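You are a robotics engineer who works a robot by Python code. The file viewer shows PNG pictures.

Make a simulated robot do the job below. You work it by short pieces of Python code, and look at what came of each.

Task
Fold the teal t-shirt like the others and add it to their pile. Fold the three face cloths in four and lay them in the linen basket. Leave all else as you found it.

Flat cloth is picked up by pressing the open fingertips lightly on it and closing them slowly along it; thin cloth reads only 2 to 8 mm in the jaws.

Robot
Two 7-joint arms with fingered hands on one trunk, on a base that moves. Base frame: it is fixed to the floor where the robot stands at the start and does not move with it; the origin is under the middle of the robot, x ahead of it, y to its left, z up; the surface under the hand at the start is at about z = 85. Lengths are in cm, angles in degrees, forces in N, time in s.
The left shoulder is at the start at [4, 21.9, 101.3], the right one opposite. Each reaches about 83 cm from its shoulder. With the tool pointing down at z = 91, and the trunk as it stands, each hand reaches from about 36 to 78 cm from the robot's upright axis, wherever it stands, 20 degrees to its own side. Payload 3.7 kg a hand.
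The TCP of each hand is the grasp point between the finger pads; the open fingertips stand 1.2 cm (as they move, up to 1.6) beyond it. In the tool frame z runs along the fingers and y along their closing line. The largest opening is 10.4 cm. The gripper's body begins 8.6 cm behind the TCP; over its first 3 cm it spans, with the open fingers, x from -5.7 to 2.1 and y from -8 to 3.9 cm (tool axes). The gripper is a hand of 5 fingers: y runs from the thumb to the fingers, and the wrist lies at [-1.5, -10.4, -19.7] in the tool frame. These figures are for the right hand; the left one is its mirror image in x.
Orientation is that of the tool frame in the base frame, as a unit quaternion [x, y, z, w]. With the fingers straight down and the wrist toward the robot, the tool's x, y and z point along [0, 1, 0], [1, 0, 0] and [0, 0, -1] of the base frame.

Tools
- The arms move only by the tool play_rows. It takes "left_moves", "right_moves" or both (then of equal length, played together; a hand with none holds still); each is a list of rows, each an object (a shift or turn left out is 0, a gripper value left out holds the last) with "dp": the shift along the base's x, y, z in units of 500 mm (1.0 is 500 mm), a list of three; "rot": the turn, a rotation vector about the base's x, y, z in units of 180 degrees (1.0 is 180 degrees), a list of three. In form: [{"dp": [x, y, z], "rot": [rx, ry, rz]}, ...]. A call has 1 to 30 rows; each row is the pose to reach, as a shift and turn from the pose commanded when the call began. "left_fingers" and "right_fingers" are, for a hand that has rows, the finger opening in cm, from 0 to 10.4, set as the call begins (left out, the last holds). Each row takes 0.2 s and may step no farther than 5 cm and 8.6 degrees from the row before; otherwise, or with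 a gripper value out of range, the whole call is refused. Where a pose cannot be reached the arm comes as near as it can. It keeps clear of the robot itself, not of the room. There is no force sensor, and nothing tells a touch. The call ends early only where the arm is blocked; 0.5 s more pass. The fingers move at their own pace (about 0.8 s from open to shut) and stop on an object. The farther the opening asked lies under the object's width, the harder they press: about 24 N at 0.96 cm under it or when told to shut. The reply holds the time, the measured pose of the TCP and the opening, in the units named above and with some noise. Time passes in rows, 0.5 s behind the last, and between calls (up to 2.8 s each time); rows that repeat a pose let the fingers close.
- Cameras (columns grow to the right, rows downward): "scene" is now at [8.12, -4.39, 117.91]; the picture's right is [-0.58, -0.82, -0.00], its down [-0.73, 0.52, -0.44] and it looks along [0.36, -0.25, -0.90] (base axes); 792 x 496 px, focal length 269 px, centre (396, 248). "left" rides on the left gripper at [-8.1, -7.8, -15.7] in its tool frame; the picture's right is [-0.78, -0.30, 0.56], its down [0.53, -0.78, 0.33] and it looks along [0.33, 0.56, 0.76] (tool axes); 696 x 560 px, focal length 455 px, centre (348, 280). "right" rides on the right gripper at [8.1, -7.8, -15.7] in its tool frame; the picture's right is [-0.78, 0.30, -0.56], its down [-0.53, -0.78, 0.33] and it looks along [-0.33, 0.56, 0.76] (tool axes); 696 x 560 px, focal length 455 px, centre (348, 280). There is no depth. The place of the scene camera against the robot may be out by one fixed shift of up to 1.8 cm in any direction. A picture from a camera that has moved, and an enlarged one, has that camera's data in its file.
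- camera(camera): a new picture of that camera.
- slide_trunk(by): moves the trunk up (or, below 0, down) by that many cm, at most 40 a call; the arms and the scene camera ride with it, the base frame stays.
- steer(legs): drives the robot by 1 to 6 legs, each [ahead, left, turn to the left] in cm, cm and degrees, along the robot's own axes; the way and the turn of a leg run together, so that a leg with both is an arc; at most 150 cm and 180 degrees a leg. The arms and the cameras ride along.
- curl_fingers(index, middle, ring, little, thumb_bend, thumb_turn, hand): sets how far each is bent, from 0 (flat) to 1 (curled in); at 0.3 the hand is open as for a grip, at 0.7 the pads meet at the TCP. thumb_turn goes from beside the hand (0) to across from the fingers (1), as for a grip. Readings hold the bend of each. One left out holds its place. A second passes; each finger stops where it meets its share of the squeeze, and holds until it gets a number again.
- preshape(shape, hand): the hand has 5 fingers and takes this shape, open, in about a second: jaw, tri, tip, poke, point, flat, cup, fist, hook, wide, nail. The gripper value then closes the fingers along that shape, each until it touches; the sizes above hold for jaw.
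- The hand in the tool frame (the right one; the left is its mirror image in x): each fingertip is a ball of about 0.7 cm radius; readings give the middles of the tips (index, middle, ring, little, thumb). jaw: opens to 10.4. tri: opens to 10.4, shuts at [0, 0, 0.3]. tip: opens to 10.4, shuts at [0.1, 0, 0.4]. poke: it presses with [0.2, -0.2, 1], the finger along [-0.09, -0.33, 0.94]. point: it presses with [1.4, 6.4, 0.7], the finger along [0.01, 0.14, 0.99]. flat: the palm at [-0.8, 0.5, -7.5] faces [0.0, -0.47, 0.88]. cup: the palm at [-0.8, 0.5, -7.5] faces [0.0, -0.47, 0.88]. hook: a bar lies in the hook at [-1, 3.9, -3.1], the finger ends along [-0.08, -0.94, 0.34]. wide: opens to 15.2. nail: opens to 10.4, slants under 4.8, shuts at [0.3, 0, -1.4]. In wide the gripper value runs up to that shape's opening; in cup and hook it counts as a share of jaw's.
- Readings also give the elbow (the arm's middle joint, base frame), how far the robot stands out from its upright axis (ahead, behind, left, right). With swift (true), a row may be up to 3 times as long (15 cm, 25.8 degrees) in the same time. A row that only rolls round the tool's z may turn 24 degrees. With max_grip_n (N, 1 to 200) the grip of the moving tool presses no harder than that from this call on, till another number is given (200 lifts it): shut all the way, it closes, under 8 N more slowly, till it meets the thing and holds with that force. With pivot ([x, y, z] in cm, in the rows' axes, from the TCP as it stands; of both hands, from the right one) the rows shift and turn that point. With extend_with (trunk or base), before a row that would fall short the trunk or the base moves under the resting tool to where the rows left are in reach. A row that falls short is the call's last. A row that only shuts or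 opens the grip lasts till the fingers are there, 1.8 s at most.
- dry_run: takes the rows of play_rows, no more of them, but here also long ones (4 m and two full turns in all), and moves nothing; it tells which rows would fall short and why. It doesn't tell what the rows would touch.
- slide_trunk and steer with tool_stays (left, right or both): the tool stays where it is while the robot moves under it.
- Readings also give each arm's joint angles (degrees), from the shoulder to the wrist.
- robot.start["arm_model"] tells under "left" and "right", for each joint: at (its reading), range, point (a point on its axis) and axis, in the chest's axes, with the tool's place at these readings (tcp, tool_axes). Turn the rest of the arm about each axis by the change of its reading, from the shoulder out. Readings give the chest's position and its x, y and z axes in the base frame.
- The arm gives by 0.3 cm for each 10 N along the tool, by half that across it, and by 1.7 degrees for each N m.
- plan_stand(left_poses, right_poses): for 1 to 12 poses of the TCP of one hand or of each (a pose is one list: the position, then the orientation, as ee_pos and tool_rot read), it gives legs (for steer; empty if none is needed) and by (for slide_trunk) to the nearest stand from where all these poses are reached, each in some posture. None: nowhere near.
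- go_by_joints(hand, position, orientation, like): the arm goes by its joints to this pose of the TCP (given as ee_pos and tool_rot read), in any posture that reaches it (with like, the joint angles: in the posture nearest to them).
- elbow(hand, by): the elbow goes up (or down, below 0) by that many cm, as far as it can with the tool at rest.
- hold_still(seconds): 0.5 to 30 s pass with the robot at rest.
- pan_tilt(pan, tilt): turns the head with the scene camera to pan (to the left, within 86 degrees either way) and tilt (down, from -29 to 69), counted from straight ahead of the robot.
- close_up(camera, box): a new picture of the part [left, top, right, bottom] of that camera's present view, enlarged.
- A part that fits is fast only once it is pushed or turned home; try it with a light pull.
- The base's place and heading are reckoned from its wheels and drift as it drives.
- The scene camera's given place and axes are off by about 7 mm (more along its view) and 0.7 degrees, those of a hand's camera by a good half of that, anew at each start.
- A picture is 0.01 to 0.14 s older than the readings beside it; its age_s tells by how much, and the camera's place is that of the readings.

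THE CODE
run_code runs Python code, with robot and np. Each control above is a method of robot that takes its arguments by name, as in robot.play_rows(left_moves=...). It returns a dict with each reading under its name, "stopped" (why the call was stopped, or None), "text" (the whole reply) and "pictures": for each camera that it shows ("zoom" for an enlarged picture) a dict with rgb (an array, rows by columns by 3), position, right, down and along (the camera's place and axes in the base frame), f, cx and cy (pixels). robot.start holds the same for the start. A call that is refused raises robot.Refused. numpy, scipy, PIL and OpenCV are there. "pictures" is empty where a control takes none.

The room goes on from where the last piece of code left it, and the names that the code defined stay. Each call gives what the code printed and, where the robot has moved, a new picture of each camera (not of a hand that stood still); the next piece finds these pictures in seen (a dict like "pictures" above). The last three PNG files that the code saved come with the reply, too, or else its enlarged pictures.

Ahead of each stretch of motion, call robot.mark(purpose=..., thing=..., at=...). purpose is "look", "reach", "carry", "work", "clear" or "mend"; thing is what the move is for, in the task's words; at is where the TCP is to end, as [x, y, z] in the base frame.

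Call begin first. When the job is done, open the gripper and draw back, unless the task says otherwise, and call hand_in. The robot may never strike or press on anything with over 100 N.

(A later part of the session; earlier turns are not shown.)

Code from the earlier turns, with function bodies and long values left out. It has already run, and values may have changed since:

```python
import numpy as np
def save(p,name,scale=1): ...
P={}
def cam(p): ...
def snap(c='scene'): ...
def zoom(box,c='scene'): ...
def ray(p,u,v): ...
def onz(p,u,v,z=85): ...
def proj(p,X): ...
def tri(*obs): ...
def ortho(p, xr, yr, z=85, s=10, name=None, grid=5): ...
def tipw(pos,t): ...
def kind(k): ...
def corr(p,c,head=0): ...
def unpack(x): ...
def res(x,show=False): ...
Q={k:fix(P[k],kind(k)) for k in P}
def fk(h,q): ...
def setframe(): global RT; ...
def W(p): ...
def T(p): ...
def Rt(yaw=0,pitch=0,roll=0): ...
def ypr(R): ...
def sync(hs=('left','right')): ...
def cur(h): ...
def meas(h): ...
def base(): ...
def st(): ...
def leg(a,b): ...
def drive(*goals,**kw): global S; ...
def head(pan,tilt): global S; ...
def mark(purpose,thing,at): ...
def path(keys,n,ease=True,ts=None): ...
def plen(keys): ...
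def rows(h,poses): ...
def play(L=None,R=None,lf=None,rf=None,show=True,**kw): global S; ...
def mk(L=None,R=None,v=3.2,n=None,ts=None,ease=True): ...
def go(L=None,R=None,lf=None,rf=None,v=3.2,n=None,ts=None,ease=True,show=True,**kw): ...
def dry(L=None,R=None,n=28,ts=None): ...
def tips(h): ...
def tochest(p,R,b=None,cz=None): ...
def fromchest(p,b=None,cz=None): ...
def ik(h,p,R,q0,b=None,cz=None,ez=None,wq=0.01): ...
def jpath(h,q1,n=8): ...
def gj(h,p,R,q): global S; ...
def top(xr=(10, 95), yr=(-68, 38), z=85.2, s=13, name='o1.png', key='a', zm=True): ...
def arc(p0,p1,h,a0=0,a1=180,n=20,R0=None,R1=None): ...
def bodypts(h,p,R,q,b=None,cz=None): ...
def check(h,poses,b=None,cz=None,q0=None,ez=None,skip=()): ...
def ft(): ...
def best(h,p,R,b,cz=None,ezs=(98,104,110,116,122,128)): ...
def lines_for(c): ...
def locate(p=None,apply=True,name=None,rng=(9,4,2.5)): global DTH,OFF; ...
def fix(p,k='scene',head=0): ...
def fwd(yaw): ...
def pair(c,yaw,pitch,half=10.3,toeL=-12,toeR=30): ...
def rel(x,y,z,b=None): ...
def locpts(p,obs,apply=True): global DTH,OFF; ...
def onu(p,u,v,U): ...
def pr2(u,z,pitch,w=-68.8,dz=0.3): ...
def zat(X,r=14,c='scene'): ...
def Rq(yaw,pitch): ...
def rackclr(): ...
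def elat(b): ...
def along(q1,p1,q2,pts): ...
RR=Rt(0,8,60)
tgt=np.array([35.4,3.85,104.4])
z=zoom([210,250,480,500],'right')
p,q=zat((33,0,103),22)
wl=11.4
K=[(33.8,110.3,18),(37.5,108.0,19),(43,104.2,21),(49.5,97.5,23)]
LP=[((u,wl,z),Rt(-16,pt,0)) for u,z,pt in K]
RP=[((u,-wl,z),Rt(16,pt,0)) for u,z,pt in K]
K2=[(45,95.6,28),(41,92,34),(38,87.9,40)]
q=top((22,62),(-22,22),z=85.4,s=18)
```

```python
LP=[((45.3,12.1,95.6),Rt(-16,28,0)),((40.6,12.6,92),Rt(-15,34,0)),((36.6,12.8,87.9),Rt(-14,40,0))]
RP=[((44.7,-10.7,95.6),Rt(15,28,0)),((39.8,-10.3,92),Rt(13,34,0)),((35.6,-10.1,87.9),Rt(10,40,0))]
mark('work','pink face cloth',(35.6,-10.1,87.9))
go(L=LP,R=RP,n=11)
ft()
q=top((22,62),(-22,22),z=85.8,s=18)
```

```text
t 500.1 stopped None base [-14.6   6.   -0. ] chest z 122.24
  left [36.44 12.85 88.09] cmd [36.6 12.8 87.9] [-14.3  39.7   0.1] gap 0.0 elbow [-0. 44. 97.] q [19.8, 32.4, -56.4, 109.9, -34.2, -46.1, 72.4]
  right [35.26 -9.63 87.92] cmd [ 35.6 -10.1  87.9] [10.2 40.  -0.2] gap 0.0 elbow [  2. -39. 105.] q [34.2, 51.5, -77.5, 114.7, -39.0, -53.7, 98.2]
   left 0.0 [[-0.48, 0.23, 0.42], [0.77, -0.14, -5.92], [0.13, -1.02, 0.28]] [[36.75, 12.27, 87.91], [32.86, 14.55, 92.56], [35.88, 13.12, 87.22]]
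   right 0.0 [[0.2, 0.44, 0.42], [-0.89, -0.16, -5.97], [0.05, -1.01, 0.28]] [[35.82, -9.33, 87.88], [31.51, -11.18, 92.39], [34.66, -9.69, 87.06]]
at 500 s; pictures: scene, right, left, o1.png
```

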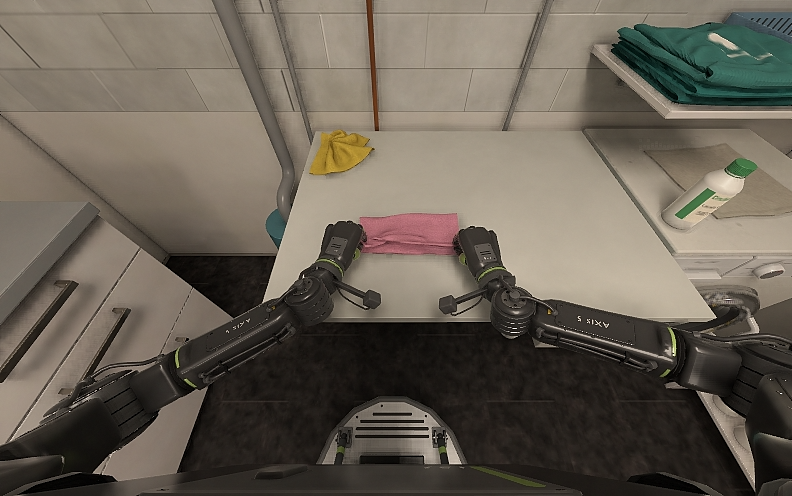

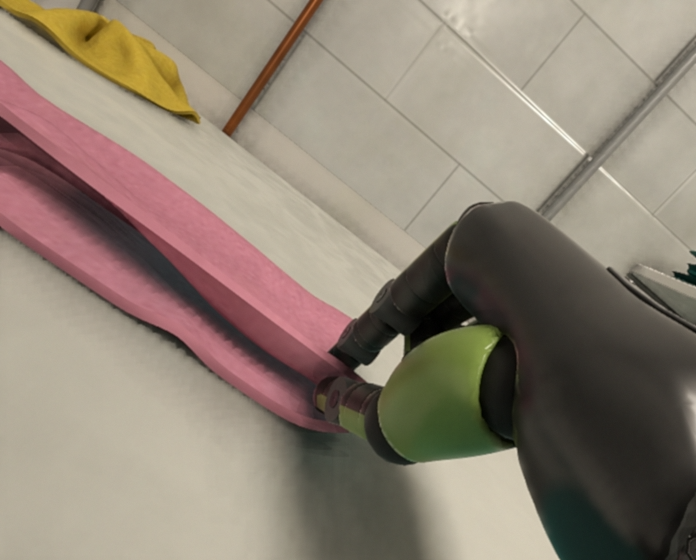

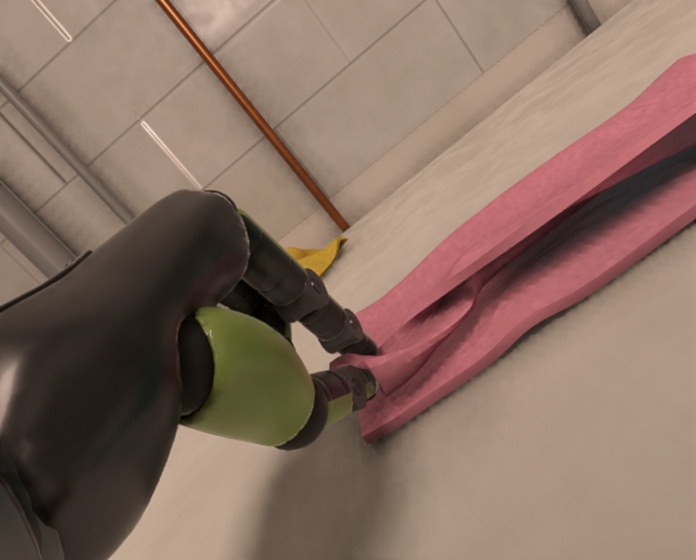

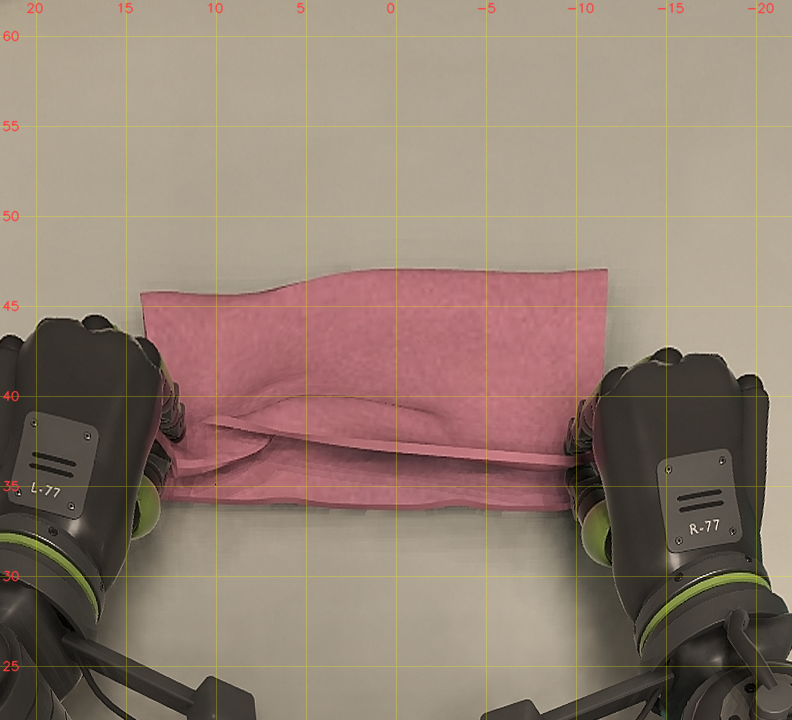

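```python
p,q=zat((38,7,87),9);save(p,'b.png');P['m1']=p;Q['m1']=q
z=zoom([300,210,600,460],'left');save(z,'c.png');Q['m2']=fix(z,'left')
z=zoom([0,60,400,460],'right');save(z,'a.png')
```

```text
at 500 s; pictures: b.png, c.png, a.png
```

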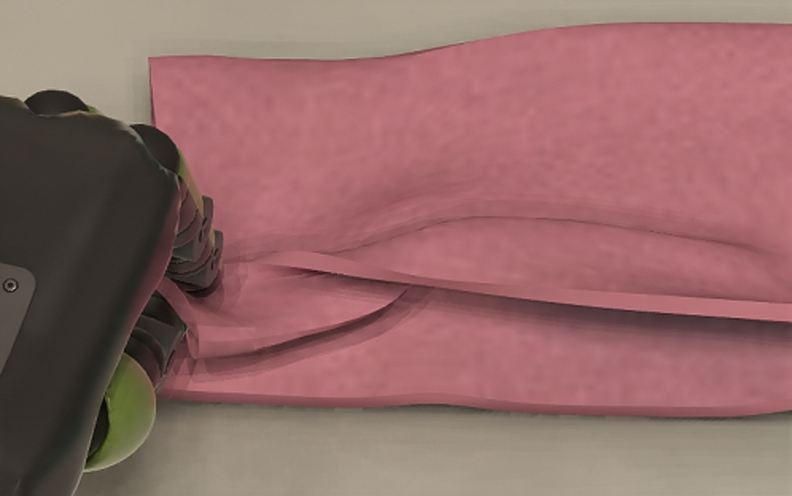

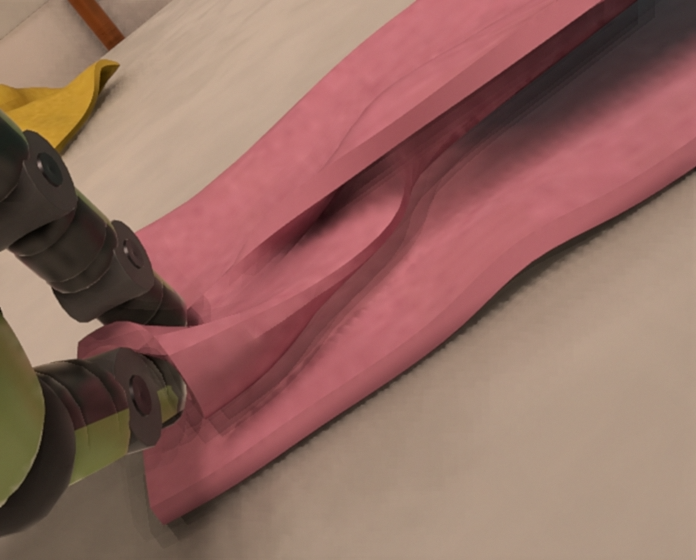

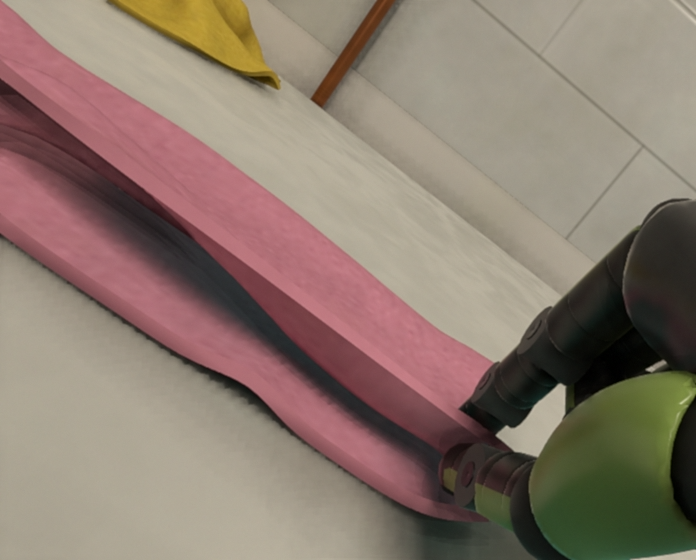

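```python
q=Q['m1'];ql=Q['m2']
edge=[(205,310),(235,268),(280,222),(340,175),(420,115),(500,58),(585,0)]
for p1 in[(250,262),(300,260),(360,272),(430,286),(520,297),(600,303)]: print('edge',along(q,p1,ql,edge))
ridge=[(160,335),(200,338),(260,322),(320,292),(370,250),(400,205),(412,165)]
for p1 in[(200,335),(260,338),(320,328),(370,308),(400,292)]: print('ridge',along(q,p1,ql,ridge))
print('corner tip',tri((q,163,280),(ql,82,345)), 'low',tri((q,200,356),(ql,205,418)),'botcorner',onz(ql,165,520,85.3))
pr=snap('right');qr=fix(pr,'right');p2,q2=zat((36,-5,87),9);save(p2,'b.png')
```

```text
edge (array([37.3, 10.8, 87.4]), [0.0, 0.0], array([223., 285.]))
edge (array([37.1,  9.5, 87.8]), [0.0, 0.0], array([268., 235.]))
edge (array([36.5,  8. , 88.1]), [0.0, 0.0], array([332., 181.]))
edge (array([35.9,  6.2, 88.3]), [0.0, 0.0], array([414., 119.]))
edge (array([35.5,  4. , 88.3]), [0.01, 0.01], array([526.,  40.]))
edge (array([35.9,  2.3, 88. ]), [0.38, 0.38], array([585.,   0.]))
ridge (array([34.1, 11.7, 88.7]), [0.0, 0.0], array([164., 335.]))
ridge (array([34.9, 10.4, 87.5]), [0.01, 0.01], array([262., 321.]))
ridge (array([35.6,  9. , 86.9]), [0.01, 0.01], array([336., 279.]))
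ridge (array([36.4,  7.8, 86.8]), [0.0, 0.0], array([383., 230.]))
ridge (array([36.7,  7. , 87. ]), [0.0, 0.0], array([404., 191.]))
corner tip (array([35.5, 13. , 88.9]), [0.25, 0.25]) low (array([34.9, 12.1, 86.7]), [0.15, 0.15]) botcorner [35.3 14.2 85.3]
at 500 s; pictures: b.png
```

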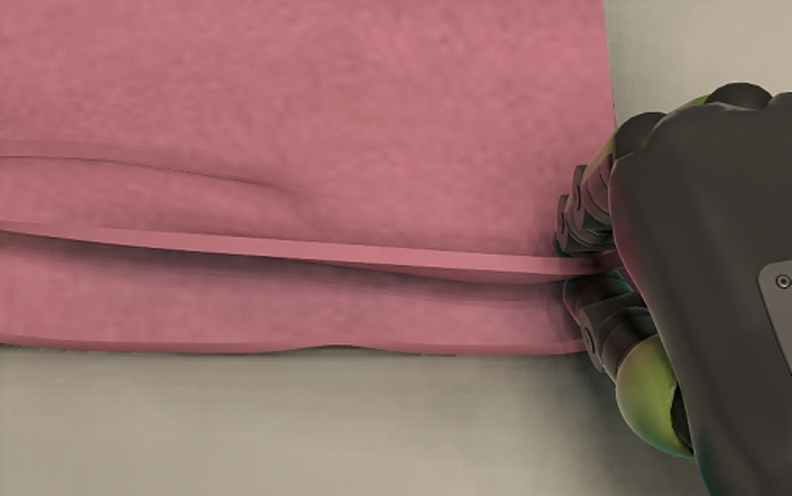

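```python
wl=11.4
up=[(39,93.5),(42.5,101),(44.5,108),(44.5,114)]
lay=[(43.7,110.3),(40,108),(34.5,104.2),(28,97.5)]
back=[(32.5,95.6),(37.3,92),(41.7,88.0)]
LU=[((u,w,z),Rt(y,pt,0)) for (u,z),w,y,pt in zip(up,(12.5,12,11.6,11.4),(-25,-45,-68,-85),(38,35,32,30))]
RU=[((u,w,z),Rt(10,pt,0)) for (u,z),w,pt in zip(up,(-10.3,-10.8,-11.2,-11.4),(35,27,20,15))]
LL=[((u,wl,z),Rt(-85,30,0)) for u,z in lay];RL_=[((u,-wl,z),Rt(10,pt,0)) for (u,z),pt in zip(lay,(13,11,8,4))]
LB=[((u,wl,z),Rt(-85,pt,0)) for (u,z),pt in zip(back,(33,36,40))];RB=[((u,-wl,z),Rt(8,pt,0)) for (u,z),pt in zip(back,(-8,-20,-32))]
check('left',LU+LL+LB);check('right',RU+RL_+RB)
```

```text
left [39.  12.5 93.5] [-25.  38.  -0.] q [36, 40, -62, 111, -11, -39, 65] err 0.0 lim 33 el [5, 47, 102] (np.float64(10.4), 'thumbbase', 'table')
left [ 42.5  12.  101. ] [-45.  35.   0.] q [78, 47, -95, 102, 21, -13, 61] err 0.0 lim 42 el [12, 50, 117] (np.float64(18.5), 'thumbbase', 'table')
left [ 44.5  11.6 108. ] [-68.  32.  -0.] q [106, 36, -123, 80, 9, 29, 87] err 0.0 lim 24 el [15, 45, 128] (np.float64(26.0), 'thumbbase', 'table')
left [ 44.5  11.4 114. ] [-85.  30.   0.] q [109, 27, -123, 59, 7, 59, 91] err 0.0 lim 24 el [17, 41, 131] (np.float64(32.3), 'thumbbase', 'table')
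left [ 43.7  11.4 110.3] [-85.  30.   0.] q [106, 29, -123, 63, 6, 55, 87] err 0.0 lim 24 el [17, 42, 129] (np.float64(28.6), 'thumbbase', 'table')
left [ 40.   11.4 108. ] [-85.  30.   0.] q [106, 34, -123, 76, 6, 47, 85] err 0.0 lim 24 el [16, 44, 129] (np.float64(26.3), 'thumbbase', 'table')
left [ 34.5  11.4 104.2] [-85.  30.   0.] q [105, 42, -124, 92, 4, 37, 80] err 0.0 lim 23 el [14, 48, 128] (np.float64(22.5), 'thumbbase', 'table')
left [28.  11.4 97.5] [-85.  30.   0.] q [96, 48, -123, 104, 3, 27, 71] err 0.0 lim 24 el [12, 50, 124] (np.float64(15.8), 'thumbbase', 'table')
left [32.5 11.4 95.6] [-85.  33.   0.] q [89, 43, -119, 91, 6, 35, 67] err 0.0 lim 28 el [14, 48, 121] (np.float64(13.4), 'thumbbase', 'table')
left [37.3 11.4 92. ] [-85.  36.   0.] q [80, 36, -115, 71, 8, 46, 63] err 0.0 lim 32 el [16, 45, 117] (np.float64(9.3), 'thumbbase', 'table')
left [41.7 11.4 88. ] [-85.  40.   0.] q [71, 24, -111, 43, 11, 62, 60] err 0.0 lim 36 el [17, 39, 112] (np.float64(4.6), 'thumbbase', 'table')
right [ 39.  -10.3  93.5] [10. 35.  0.] q [48, 53, -77, 116, -15, -52, 86] err 0.0 lim 28 el [5, -40, 109] (np.float64(11.0), 'thumbbase', 'table')
right [ 42.5 -10.8 101. ] [10. 27. -0.] q [65, 52, -76, 115, 17, -55, 69] err 0.0 lim 29 el [9, -40, 114] (np.float64(19.8), 'thumbbase', 'table')
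right [ 44.5 -11.2 108. ] [10. 20. -0.] q [78, 49, -73, 108, 41, -62, 55] err 0.0 lim 36 el [11, -39, 118] (np.float64(27.9), 'thumbbase', 'table')
right [ 44.5 -11.4 114. ] [10. 15.  0.] q [86, 46, -70, 103, 54, -70, 47] err 0.0 lim 41 el [13, -38, 122] (np.float64(31.0), 'elbow', 'table')
right [ 43.7 -11.4 110.3] [10. 13.  0.] q [83, 47, -72, 105, 52, -69, 49] err 0.0 lim 39 el [12, -38, 120] (np.float64(29.7), 'elbow', 'table')
right [ 40.  -11.4 108. ] [10. 11.  0.] q [81, 51, -72, 113, 51, -71, 53] err 0.0 lim 31 el [11, -39, 119] (np.float64(29.1), 'thumbbase', 'table')
right [ 34.5 -11.4 104.2] [10.  8.  0.] q [76, 56, -74, 123, 48, -73, 60] err 0.0 lim 21 el [9, -41, 118] (np.float64(25.7), 'thumbbase', 'table')
right [ 28.  -11.4  97.5] [10.  4. -0.] q [68, 60, -79, 133, 39, -74, 68] err 0.0 lim 11 el [6, -42, 116] (np.float64(19.4), 'thumbbase', 'table')
right [ 32.5 -11.4  95.6] [ 8. -8.  0.] q [71, 50, -78, 115, 54, -76, 57] err 0.0 lim 29 el [10, -39, 116] (np.float64(18.3), 'palm', 'table')
right [ 37.3 -11.4  92. ] [  8. -20.  -0.] q [72, 39, -78, 90, 64, -77, 43] err 0.0 lim 38 el [14, -34, 115] (np.float64(14.0), 'palm', 'table')
right [ 41.7 -11.4  88. ] [  8. -32.   0.] q [72, 23, -78, 57, 72, -80, 25] err 0.0 lim 35 el [18, -27, 113] (np.float64(8.9), 'palm', 'table')
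at 500 s; pictures: none, as the robot has not moved
```

```python
dry(L=LU,R=RU,n=16)
dry(L=LU+LL+LB,R=RU+RL_+RB,n=30)
```

```text
every row is in reach
left fingertips at the last pose, as now bent (base frame): [[42.0, 17.5, 113.9], [42.5, 21.2, 119.1], [44.0, 22.2, 119.6], [45.1, 22.7, 119.9], [42.3, 18.7, 113.3]]
right fingertips at the last pose, as now bent (base frame): [[45.9, -4.0, 113.7], [44.2, -5.7, 119.7], [44.3, -7.4, 120.2], [44.5, -8.6, 120.6], [44.7, -4.6, 113.5]]
every row is in reach
left fingertips at the last pose, as now bent (base frame): [[39.2, 17.0, 87.9], [39.5, 21.6, 92.5], [41.0, 22.6, 92.8], [42.1, 23.2, 93.1], [39.6, 18.1, 87.2]]
right fingertips at the last pose, as now bent (base frame): [[42.8, -4.5, 87.5], [45.8, -4.8, 93.1], [46.4, -6.3, 93.7], [46.9, -7.4, 94.2], [41.8, -5.0, 88.3]]
at 500 s; pictures: scene
```

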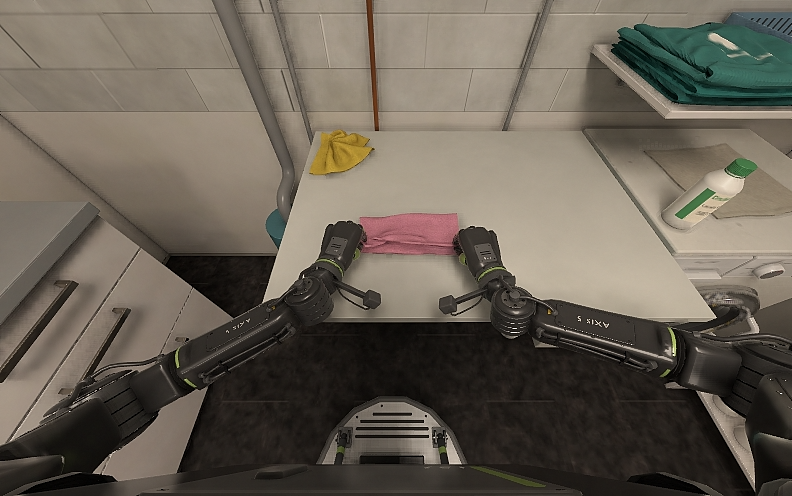

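```python
mark('mend','pink face cloth',(44.5,-11.4,114))
go(L=LU,R=RU,n=16)
ft()
p,q=zat((44.5,0,103),22);save(p,'b.png');P['m1']=p;Q['m1']=q
```

```text
t 503.8 stopped None base [-14.6   6.   -0. ] chest z 122.28
  left [ 44.54  11.47 114.21] cmd [ 44.5  11.4 114. ] [-84.9  29.9   0.1] gap 0.0 elbow [ 17.  40. 133.] q [114.0, 25.3, -133.4, 61.8, 17.8, 58.4, 85.1]
  right [ 44.3  -11.15 113.94] cmd [ 44.5 -11.4 114. ] [ 9.9 15.2  0.1] gap 0.0 elbow [ 13. -38. 122.] q [87.3, 47.4, -71.0, 105.2, 54.2, -70.6, 48.9]
   left 0.0 [[-0.5, 0.07, 0.33], [0.77, -0.14, -5.92], [0.29, -0.89, 0.39]] [[44.06, 11.2, 113.96], [45.03, 14.6, 119.27], [44.77, 12.07, 113.43]]
   right 0.0 [[0.2, 0.44, 0.42], [-0.89, -0.16, -5.97], [0.05, -1.01, 0.28]] [[44.79, -10.86, 113.65], [42.76, -12.34, 119.66], [43.41, -11.26, 113.4]]
at 505 s; pictures: scene, right, left, b.png
```

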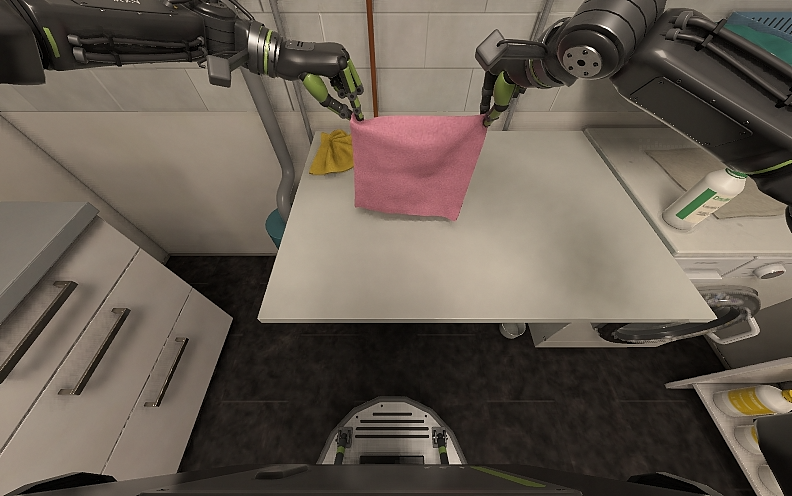

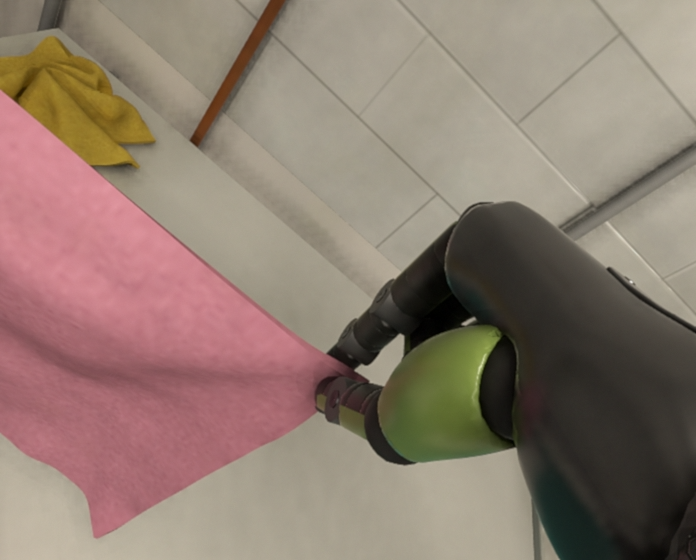

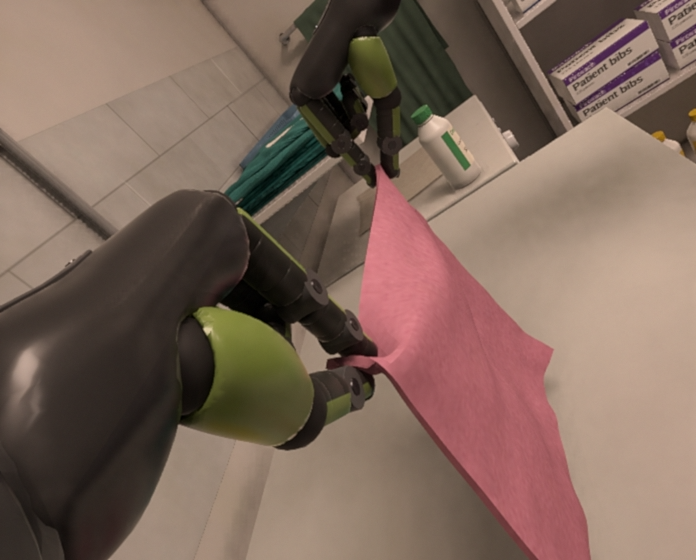

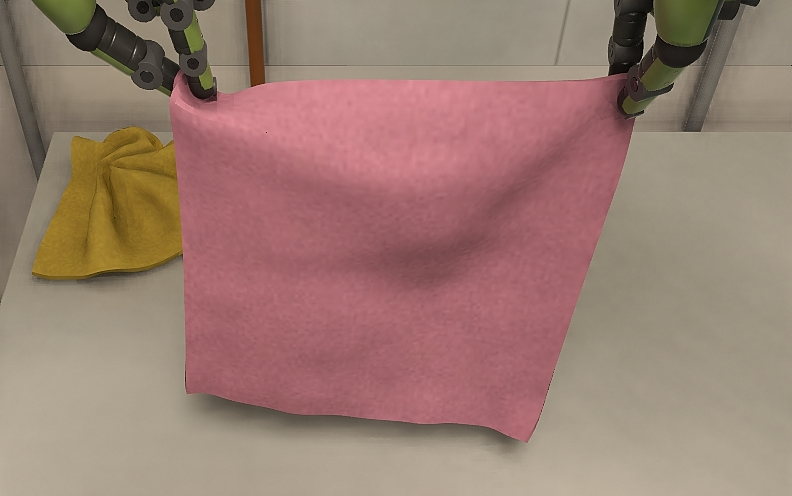

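```python
LL=[((u,11.4,z-0.9),Rt(-85,32,0)) for u,z in lay];RL_=[((u,-11.3,z),Rt(10,pt,0)) for (u,z),pt in zip(lay,(13,11,8,4))]
mark('work','pink face cloth',(28,-11.3,97.5))
go(L=LL,R=RL_,n=13)
q=top((22,62),(-22,22),z=85.4,s=18)
```

```text
t 509.1 stopped None base [-14.6   6.   -0. ] chest z 121.87
  left [27.93 11.45 96.62] cmd [28.  11.4 96.6] [-84.9  31.6  -0.2] gap 0.0 elbow [ 12.  50. 123.] q [96.0, 48.3, -125.2, 104.7, 9.0, 27.3, 64.0]
  right [ 27.79 -10.95  97.56] cmd [ 28.  -11.3  97.5] [10.   4.1 -0.3] gap 0.0 elbow [  7. -42. 116.] q [69.7, 59.3, -80.3, 135.4, 39.0, -75.4, 69.4]
at 509 s; pictures: scene, right, left, o1.png
```

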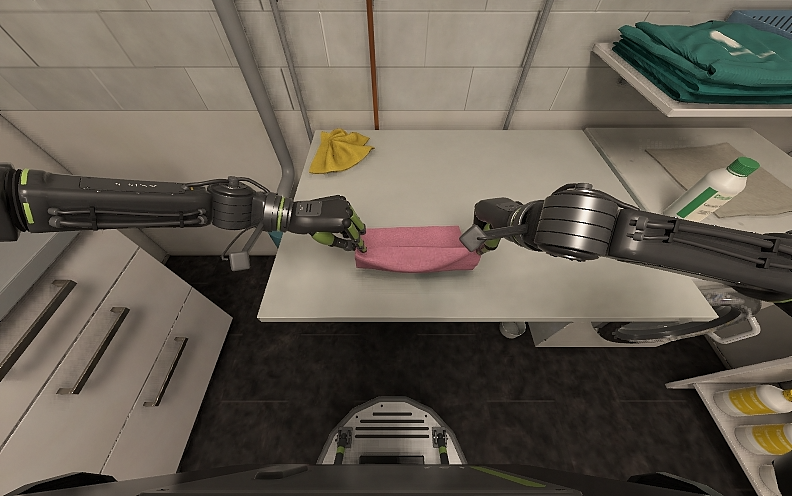

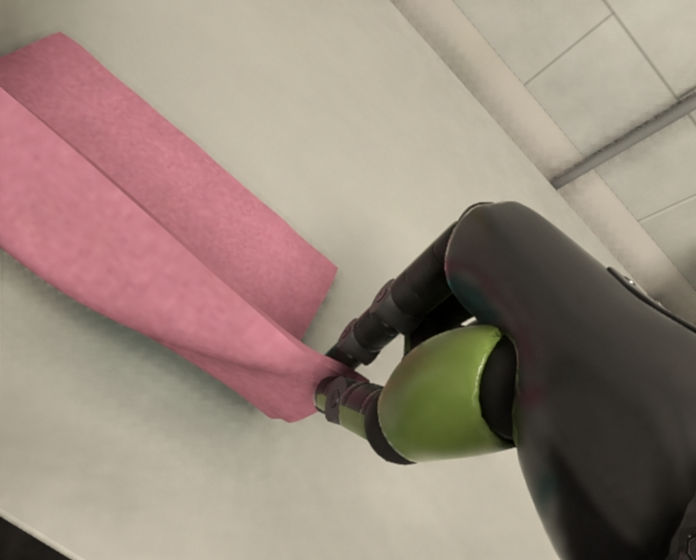

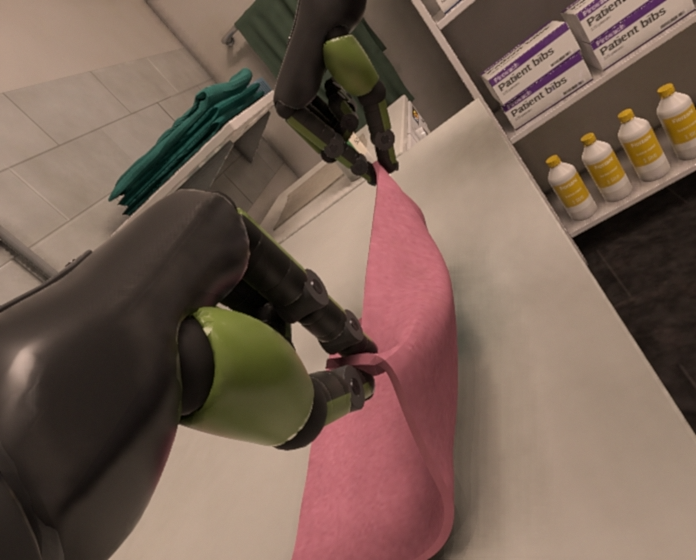

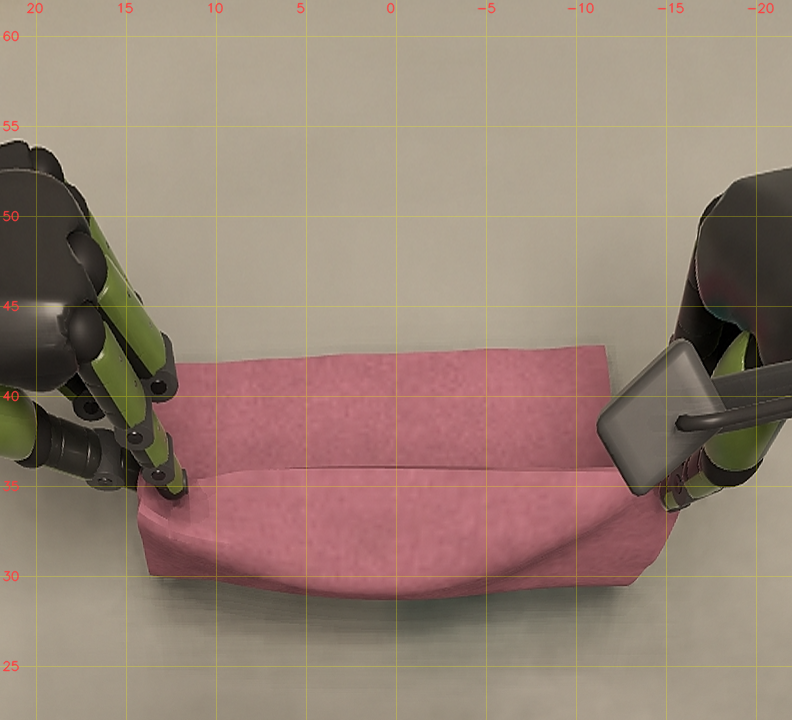

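```python
LB=[((32.6,11.9,95.6),Rt(-85,34,0)),((37.2,12.2,92.3),Rt(-85,37,0)),((40.6,12.3,87.9),Rt(-85,40,0))]
RB=[((33,-11,96.0),Rt(8,-8,0)),((37.9,-10.8,92.5),Rt(6,-20,0)),((41.5,-10.7,87.8),Rt(4,-32,0))]
mark('work','pink face cloth',(41.5,-10.7,87.8))
go(L=LB,R=RB,n=11)
ft()
q=top((22,55),(-22,22),z=85.8,s=18)
```

```text
t 512.1 stopped None base [-14.6   6.   -0. ] chest z 122.28
  left [40.26 12.14 87.88] cmd [40.6 12.3 87.9] [-84.9  39.6  -0.1] gap 0.0 elbow [ 17.  41. 113.] q [73.0, 28.4, -114.3, 52.9, 13.9, 57.5, 57.0]
  right [ 41.34 -10.41  87.78] cmd [ 41.5 -10.7  87.8] [  3.9 -31.7  -0.3] gap 0.0 elbow [ 18. -27. 114.] q [73.4, 24.9, -82.2, 61.7, 73.2, -79.0, 33.0]
   left 0.0 [[-0.56, 0.0, 0.33], [0.77, -0.14, -5.92], [0.29, -0.89, 0.39]] [[39.72, 11.88, 87.63], [40.69, 16.08, 92.35], [40.51, 12.6, 87.01]]
   right 0.0 [[0.2, 0.44, 0.42], [-0.89, -0.16, -5.97], [0.05, -1.01, 0.28]] [[41.48, -10.2, 87.19], [44.39, -11.06, 92.95], [40.33, -10.43, 88.07]]
at 512 s; pictures: scene, right, left, o1.png
```

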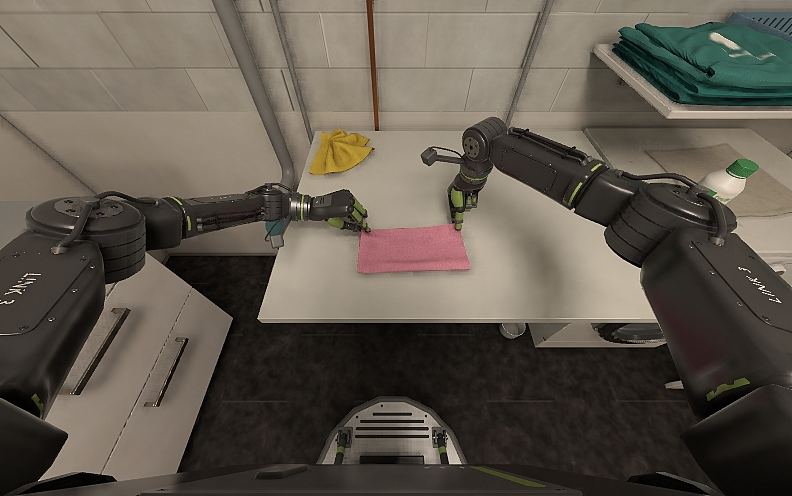

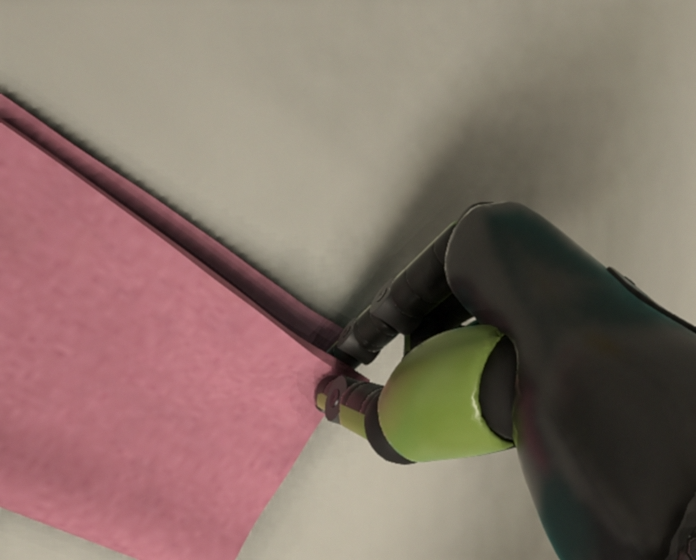

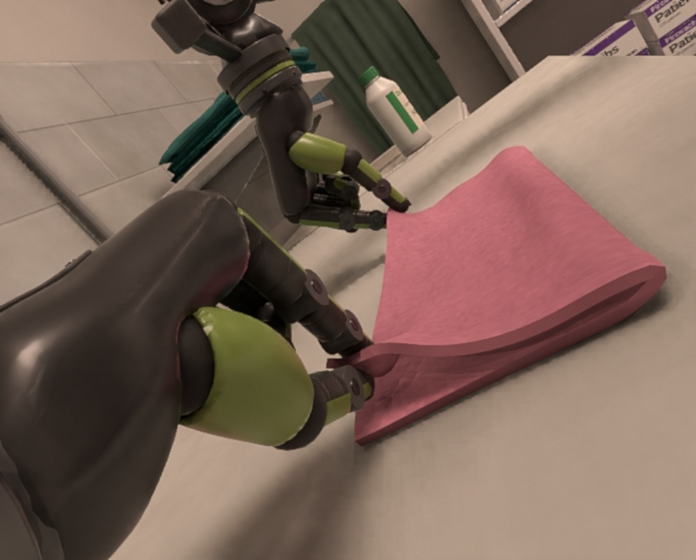

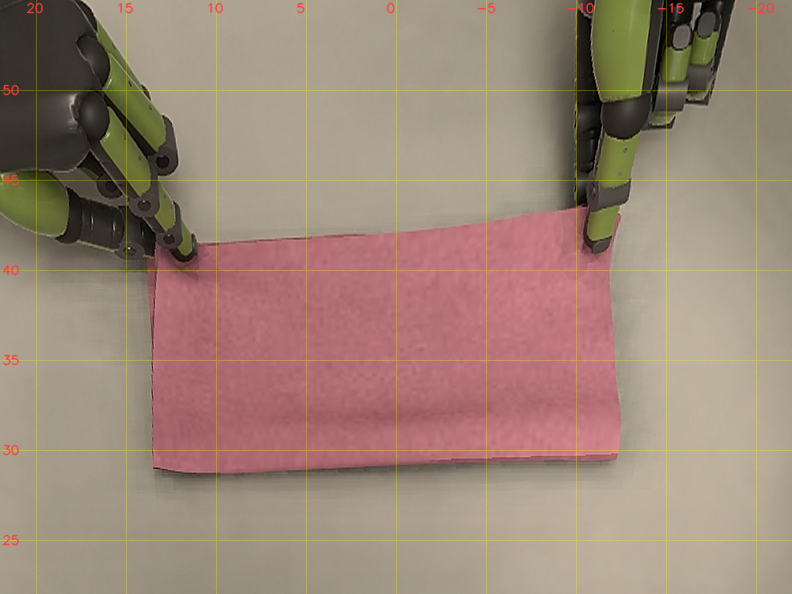

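```python
mark('clear','pink face cloth',(43.6,-11.6,90.5))
go(L=[((41.1,12.5,88.6),Rt(-85,40,0)),((41.3,13.2,89.1),Rt(-85,40,0))],R=[((42.1,-10.7,88.5),Rt(4,-32,0)),((42.5,-10.8,89.0),Rt(4,-32,0))],lf=2.6,rf=2.6,n=3,ease=False,show=False)
go(L=[((41.6,16,90.5),Rt(-84,38,0)),((40.5,20,94),Rt(-78,35,0))],R=[((44,-11.3,91),Rt(6,-30,0)),((43,-10,95),Rt(18,-22,0))],n=5,ease=False,show=False)
LP=[((35,28,100),Rt(-55,28,0)),((29,33,104),Rt(-30,20,0))]
RP=[((39.5,-5,96),Rt(55,-10,0)),((36.3,0.8,91.5),Rt(92,0,0))]
check('right',RP+[((36.3,0.8,86.65),Rt(92,0,0))])
mark('reach','pink face cloth',(36.3,0.8,91.5))
go(L=LP,R=RP,rf=8.3,n=15)
ft()
q=top((22,55),(-22,22),z=85.8,s=18)
```

```text
right [39.5 -5.  96. ] [ 55. -10.  -0.] q [75, 34, -76, 85, 80, -67, -7] err 0.0 lim 48 el [16, -32, 116] (np.float64(18.6), 'palm', 'table')
right [36.3  0.8 91.5] [92. -0.  0.] q [65, 27, -70, 76, 95, -68, -52] err 0.0 lim 47 el [16, -29, 111] (np.float64(13.8), 'thumbbase', 'table')
right [36.3  0.8 86.6] [92. -0.  0.] q [61, 26, -71, 72, 94, -65, -57] err 0.0 lim 49 el [15, -28, 109] (np.float64(9.0), 'thumbbase', 'table')
t 521.6 stopped None base [-14.6   6.   -0. ] chest z 122.29
  left [ 28.82  33.12 104.21] cmd [ 29.  33. 104.] [-30.  20.  -0.] gap 2.8 elbow [-4. 47. 98.] q [9.4, 36.1, 17.2, 130.2, -117.9, 83.4, 172.1]
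  right [36.04  1.09 91.37] cmd [36.3  0.8 91.5] [92.  -0.1  0.1] gap 8.57 elbow [ 16. -30. 112.] q [66.7, 28.7, -72.7, 78.8, 96.9, -66.0, -51.0]
   left 2.8 [[-0.01, 2.15, 0.45], [0.81, -0.41, -4.78], [0.0, -2.14, 0.36]] [[30.7, 32.03, 104.52], [27.48, 34.84, 108.56], [27.19, 34.07, 103.14]]
   right 8.57 [[0.07, 4.85, 0.49], [-0.92, -0.32, -4.62], [-0.16, -5.01, 0.27]] [[35.8, 5.93, 90.87], [36.98, 0.81, 95.99], [36.37, -3.92, 91.11]]
at 522 s; pictures: scene, right, left, o1.png
```

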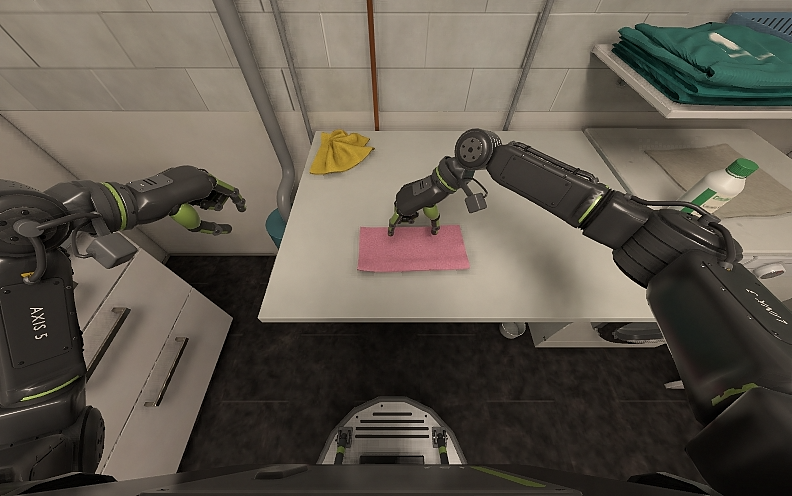

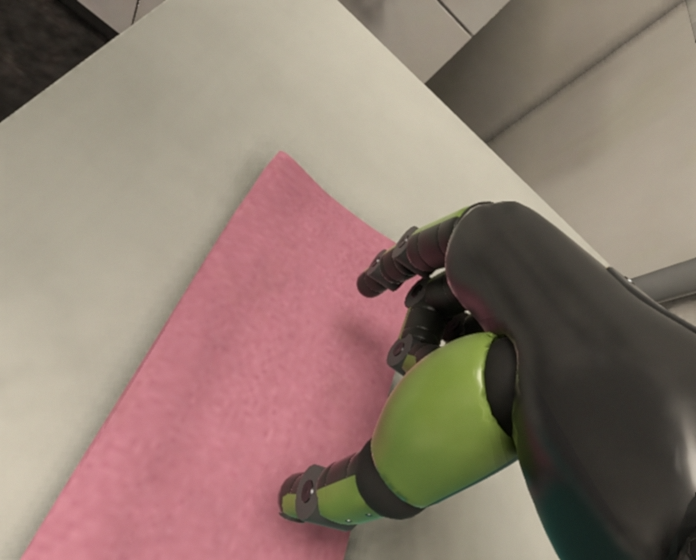

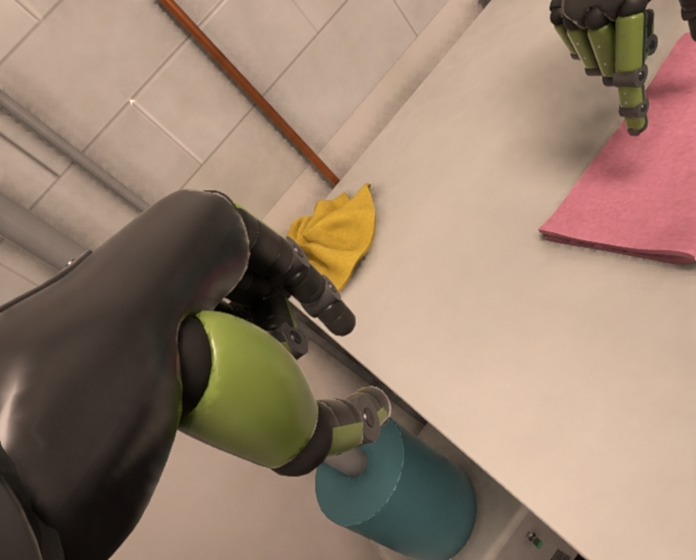

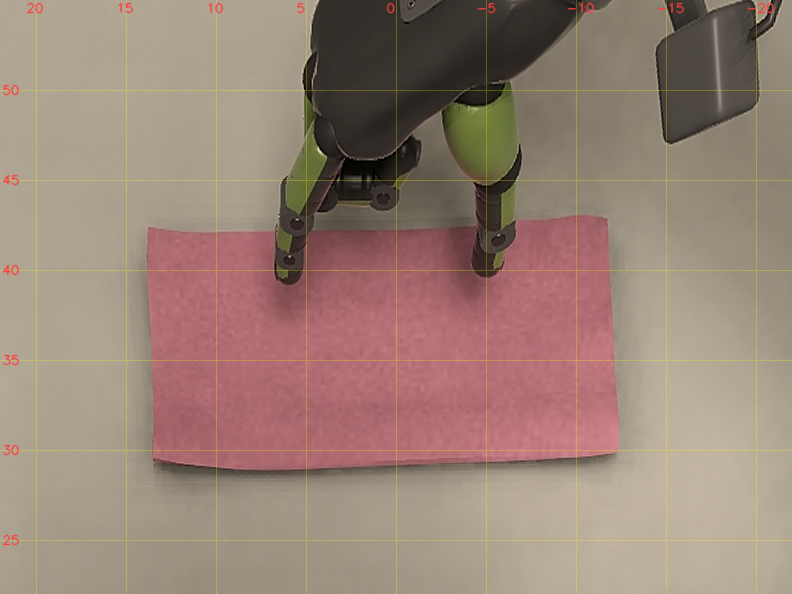

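```python
RR=Rt(90.5,1.3,0);tgt=np.array([36.5,0.65,86.7])
mark('reach','pink face cloth',tgt)
go(R=[(tgt,RR)],n=5);ft()
mark('work','pink face cloth',tgt)
go(R=[(tgt,RR)],rf=0,n=8,ease=False,max_grip_n=7.9);ft()
p,q=zat((36,1,87),13);save(p,'b.png')
z=zoom([480,0,696,280],'left');save(z,'c.png')
```

```text
t 523.1 stopped None base [-14.6   6.   -0. ] chest z 122.3
  left [ 28.81  33.1  104.2 ] cmd [ 29.  33. 104.] [-30.2  20.2   0. ] gap 2.8 elbow [-4. 47. 98.] q [9.5, 36.2, 17.0, 130.1, -117.8, 83.3, 172.0]
  right [36.19  1.03 86.82] cmd [36.5   0.65 86.7 ] [90.6  1.2  0. ] gap 8.63 elbow [ 15. -29. 109.] q [61.6, 27.7, -72.5, 74.8, 95.7, -62.0, -55.4]
   left 2.8 [[-0.01, 2.15, 0.45], [0.81, -0.41, -4.78], [0.0, -2.14, 0.36]] [[30.68, 31.99, 104.52], [27.46, 34.82, 108.55], [27.18, 34.04, 103.12]]
   right 8.63 [[0.03, 4.77, 0.5], [-0.92, -0.32, -4.62], [-0.16, -5.01, 0.27]] [[36.11, 5.81, 86.42], [37.12, 0.63, 91.43], [36.4, -3.97, 86.45]]
t 525.2 stopped None base [-14.6   6.   -0. ] chest z 122.3
  left [ 28.81  33.1  104.19] cmd [ 29.  33. 104.] [-30.1  20.    0.1] gap 2.8 elbow [-4. 47. 98.] q [9.5, 36.2, 17.0, 130.1, -117.8, 83.3, 172.0]
  right [36.18  1.02 86.83] cmd [36.5   0.65 86.7 ] [90.6  1.3  0. ] gap 2.0 elbow [ 15. -29. 109.] q [61.6, 27.7, -72.5, 74.9, 95.7, -62.0, -55.4]
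   left 2.8 [[-0.01, 2.15, 0.45], [0.81, -0.41, -4.78], [0.0, -2.14, 0.36]] [[30.69, 32.0, 104.5], [27.46, 34.8, 108.54], [27.17, 34.04, 103.12]]
   right 2.0 [[0.11, 1.43, 0.32], [-0.77, -0.13, -5.92], [-0.01, -1.3, 0.15]] [[36.05, 2.45, 86.54], [36.95, 0.76, 92.75], [36.2, -0.28, 86.65]]
at 525 s; pictures: scene, right, b.png, c.png
```

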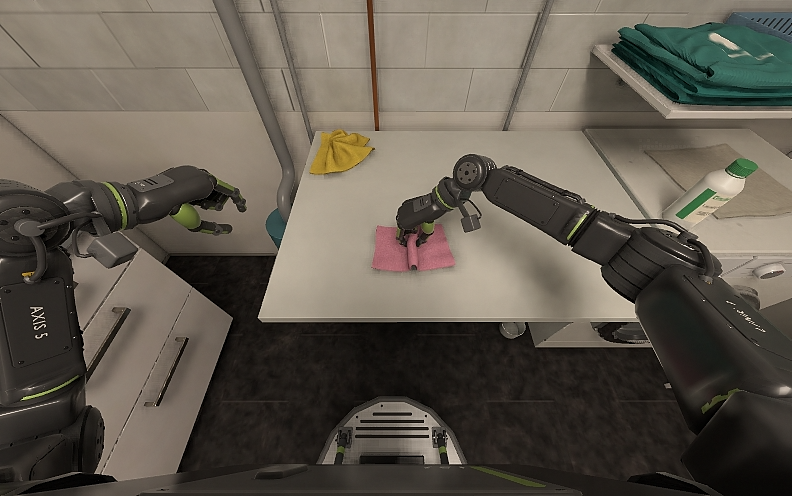

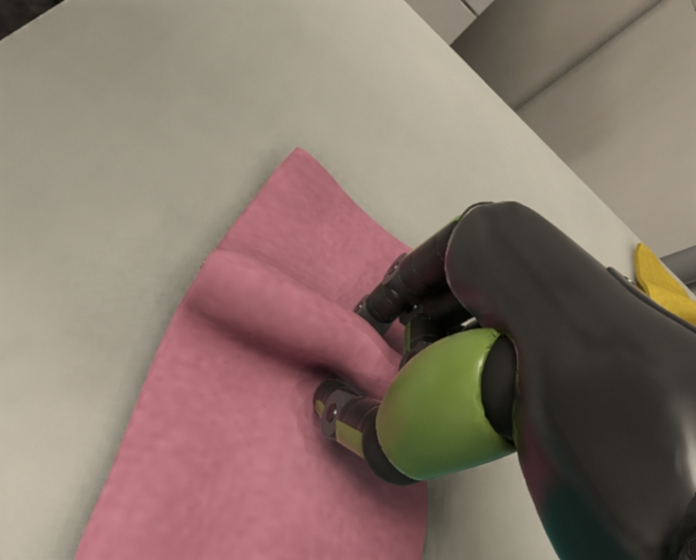

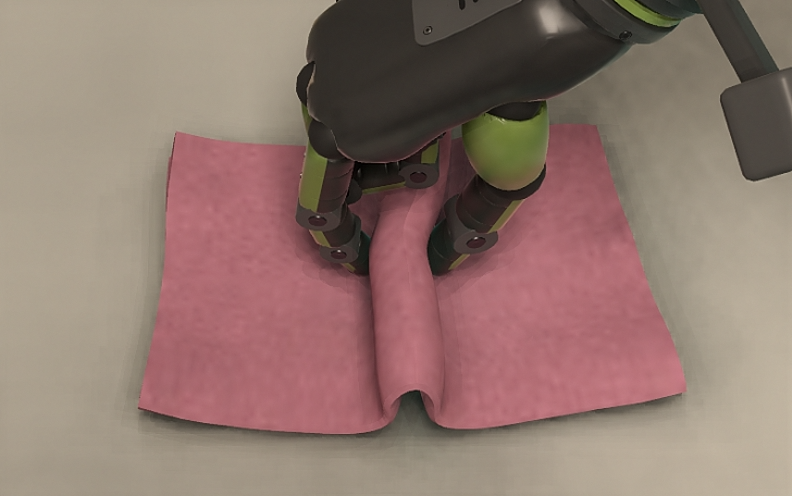

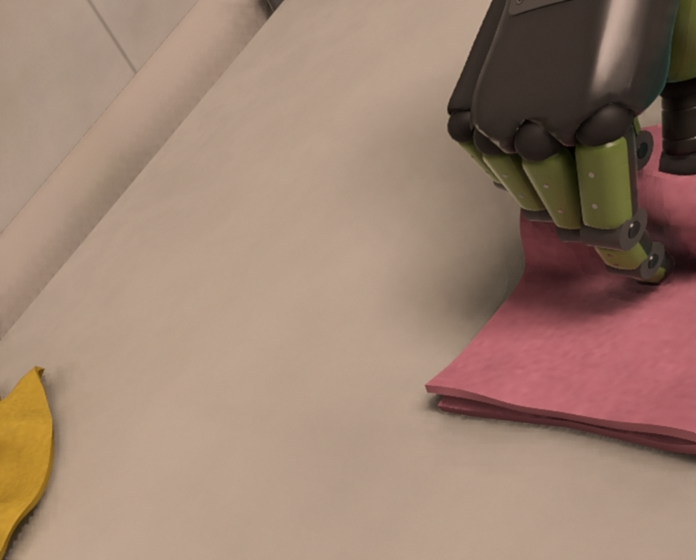

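```python
mark('work','pink face cloth',(36.5,-3,103))
go(R=[(tgt+[0,0,0.3],RR)],rf=0,n=2,ease=False,max_grip_n=10.5,show=False);ft()
go(R=[((36.5,0.65,95),RR),((36.5,-2,103),Rt(75,3,0))],n=11);ft()
p,q=zat((36,-1,99),13);save(p,'b.png')
```

```text
left 2.8 [[-0.01, 2.15, 0.45], [0.81, -0.41, -4.78], [0.0, -2.14, 0.36]] [[30.68, 31.98, 104.51], [27.46, 34.81, 108.54], [27.18, 34.03, 103.11]]
   right 1.26 [[0.11, 1.2, 0.28], [-0.77, -0.13, -5.92], [0.08, -0.99, 0.21]] [[36.18, 2.11, 86.83], [37.09, 0.66, 93.0], [36.23, -0.08, 86.86]]
t 529.4 stopped None base [-14.6   6.   -0. ] chest z 122.16
  left [ 28.9   32.98 104.17] cmd [ 29.  33. 104.] [-30.2  20.    0.2] gap 2.8 elbow [-4. 47. 98.] q [9.6, 36.3, 17.0, 130.1, -117.8, 83.4, 172.1]
  right [ 36.33  -1.71 103.03] cmd [ 36.5  -2.  103. ] [75.3  3.   0.2] gap 1.22 elbow [ 15. -34. 116.] q [75.3, 38.4, -68.5, 92.3, 96.0, -66.1, -26.6]
   left 2.8 [[-0.01, 2.15, 0.45], [0.81, -0.41, -4.78], [0.0, -2.14, 0.36]] [[30.78, 31.88, 104.48], [27.56, 34.68, 108.53], [27.27, 33.93, 103.1]]
   right 1.22 [[0.14, 1.16, 0.25], [-0.77, -0.13, -5.92], [-0.1, -0.95, 0.21]] [[36.49, -0.55, 102.84], [36.98, -2.34, 108.93], [36.19, -2.65, 102.77]]
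at 531 s; pictures: scene, right, b.png
```

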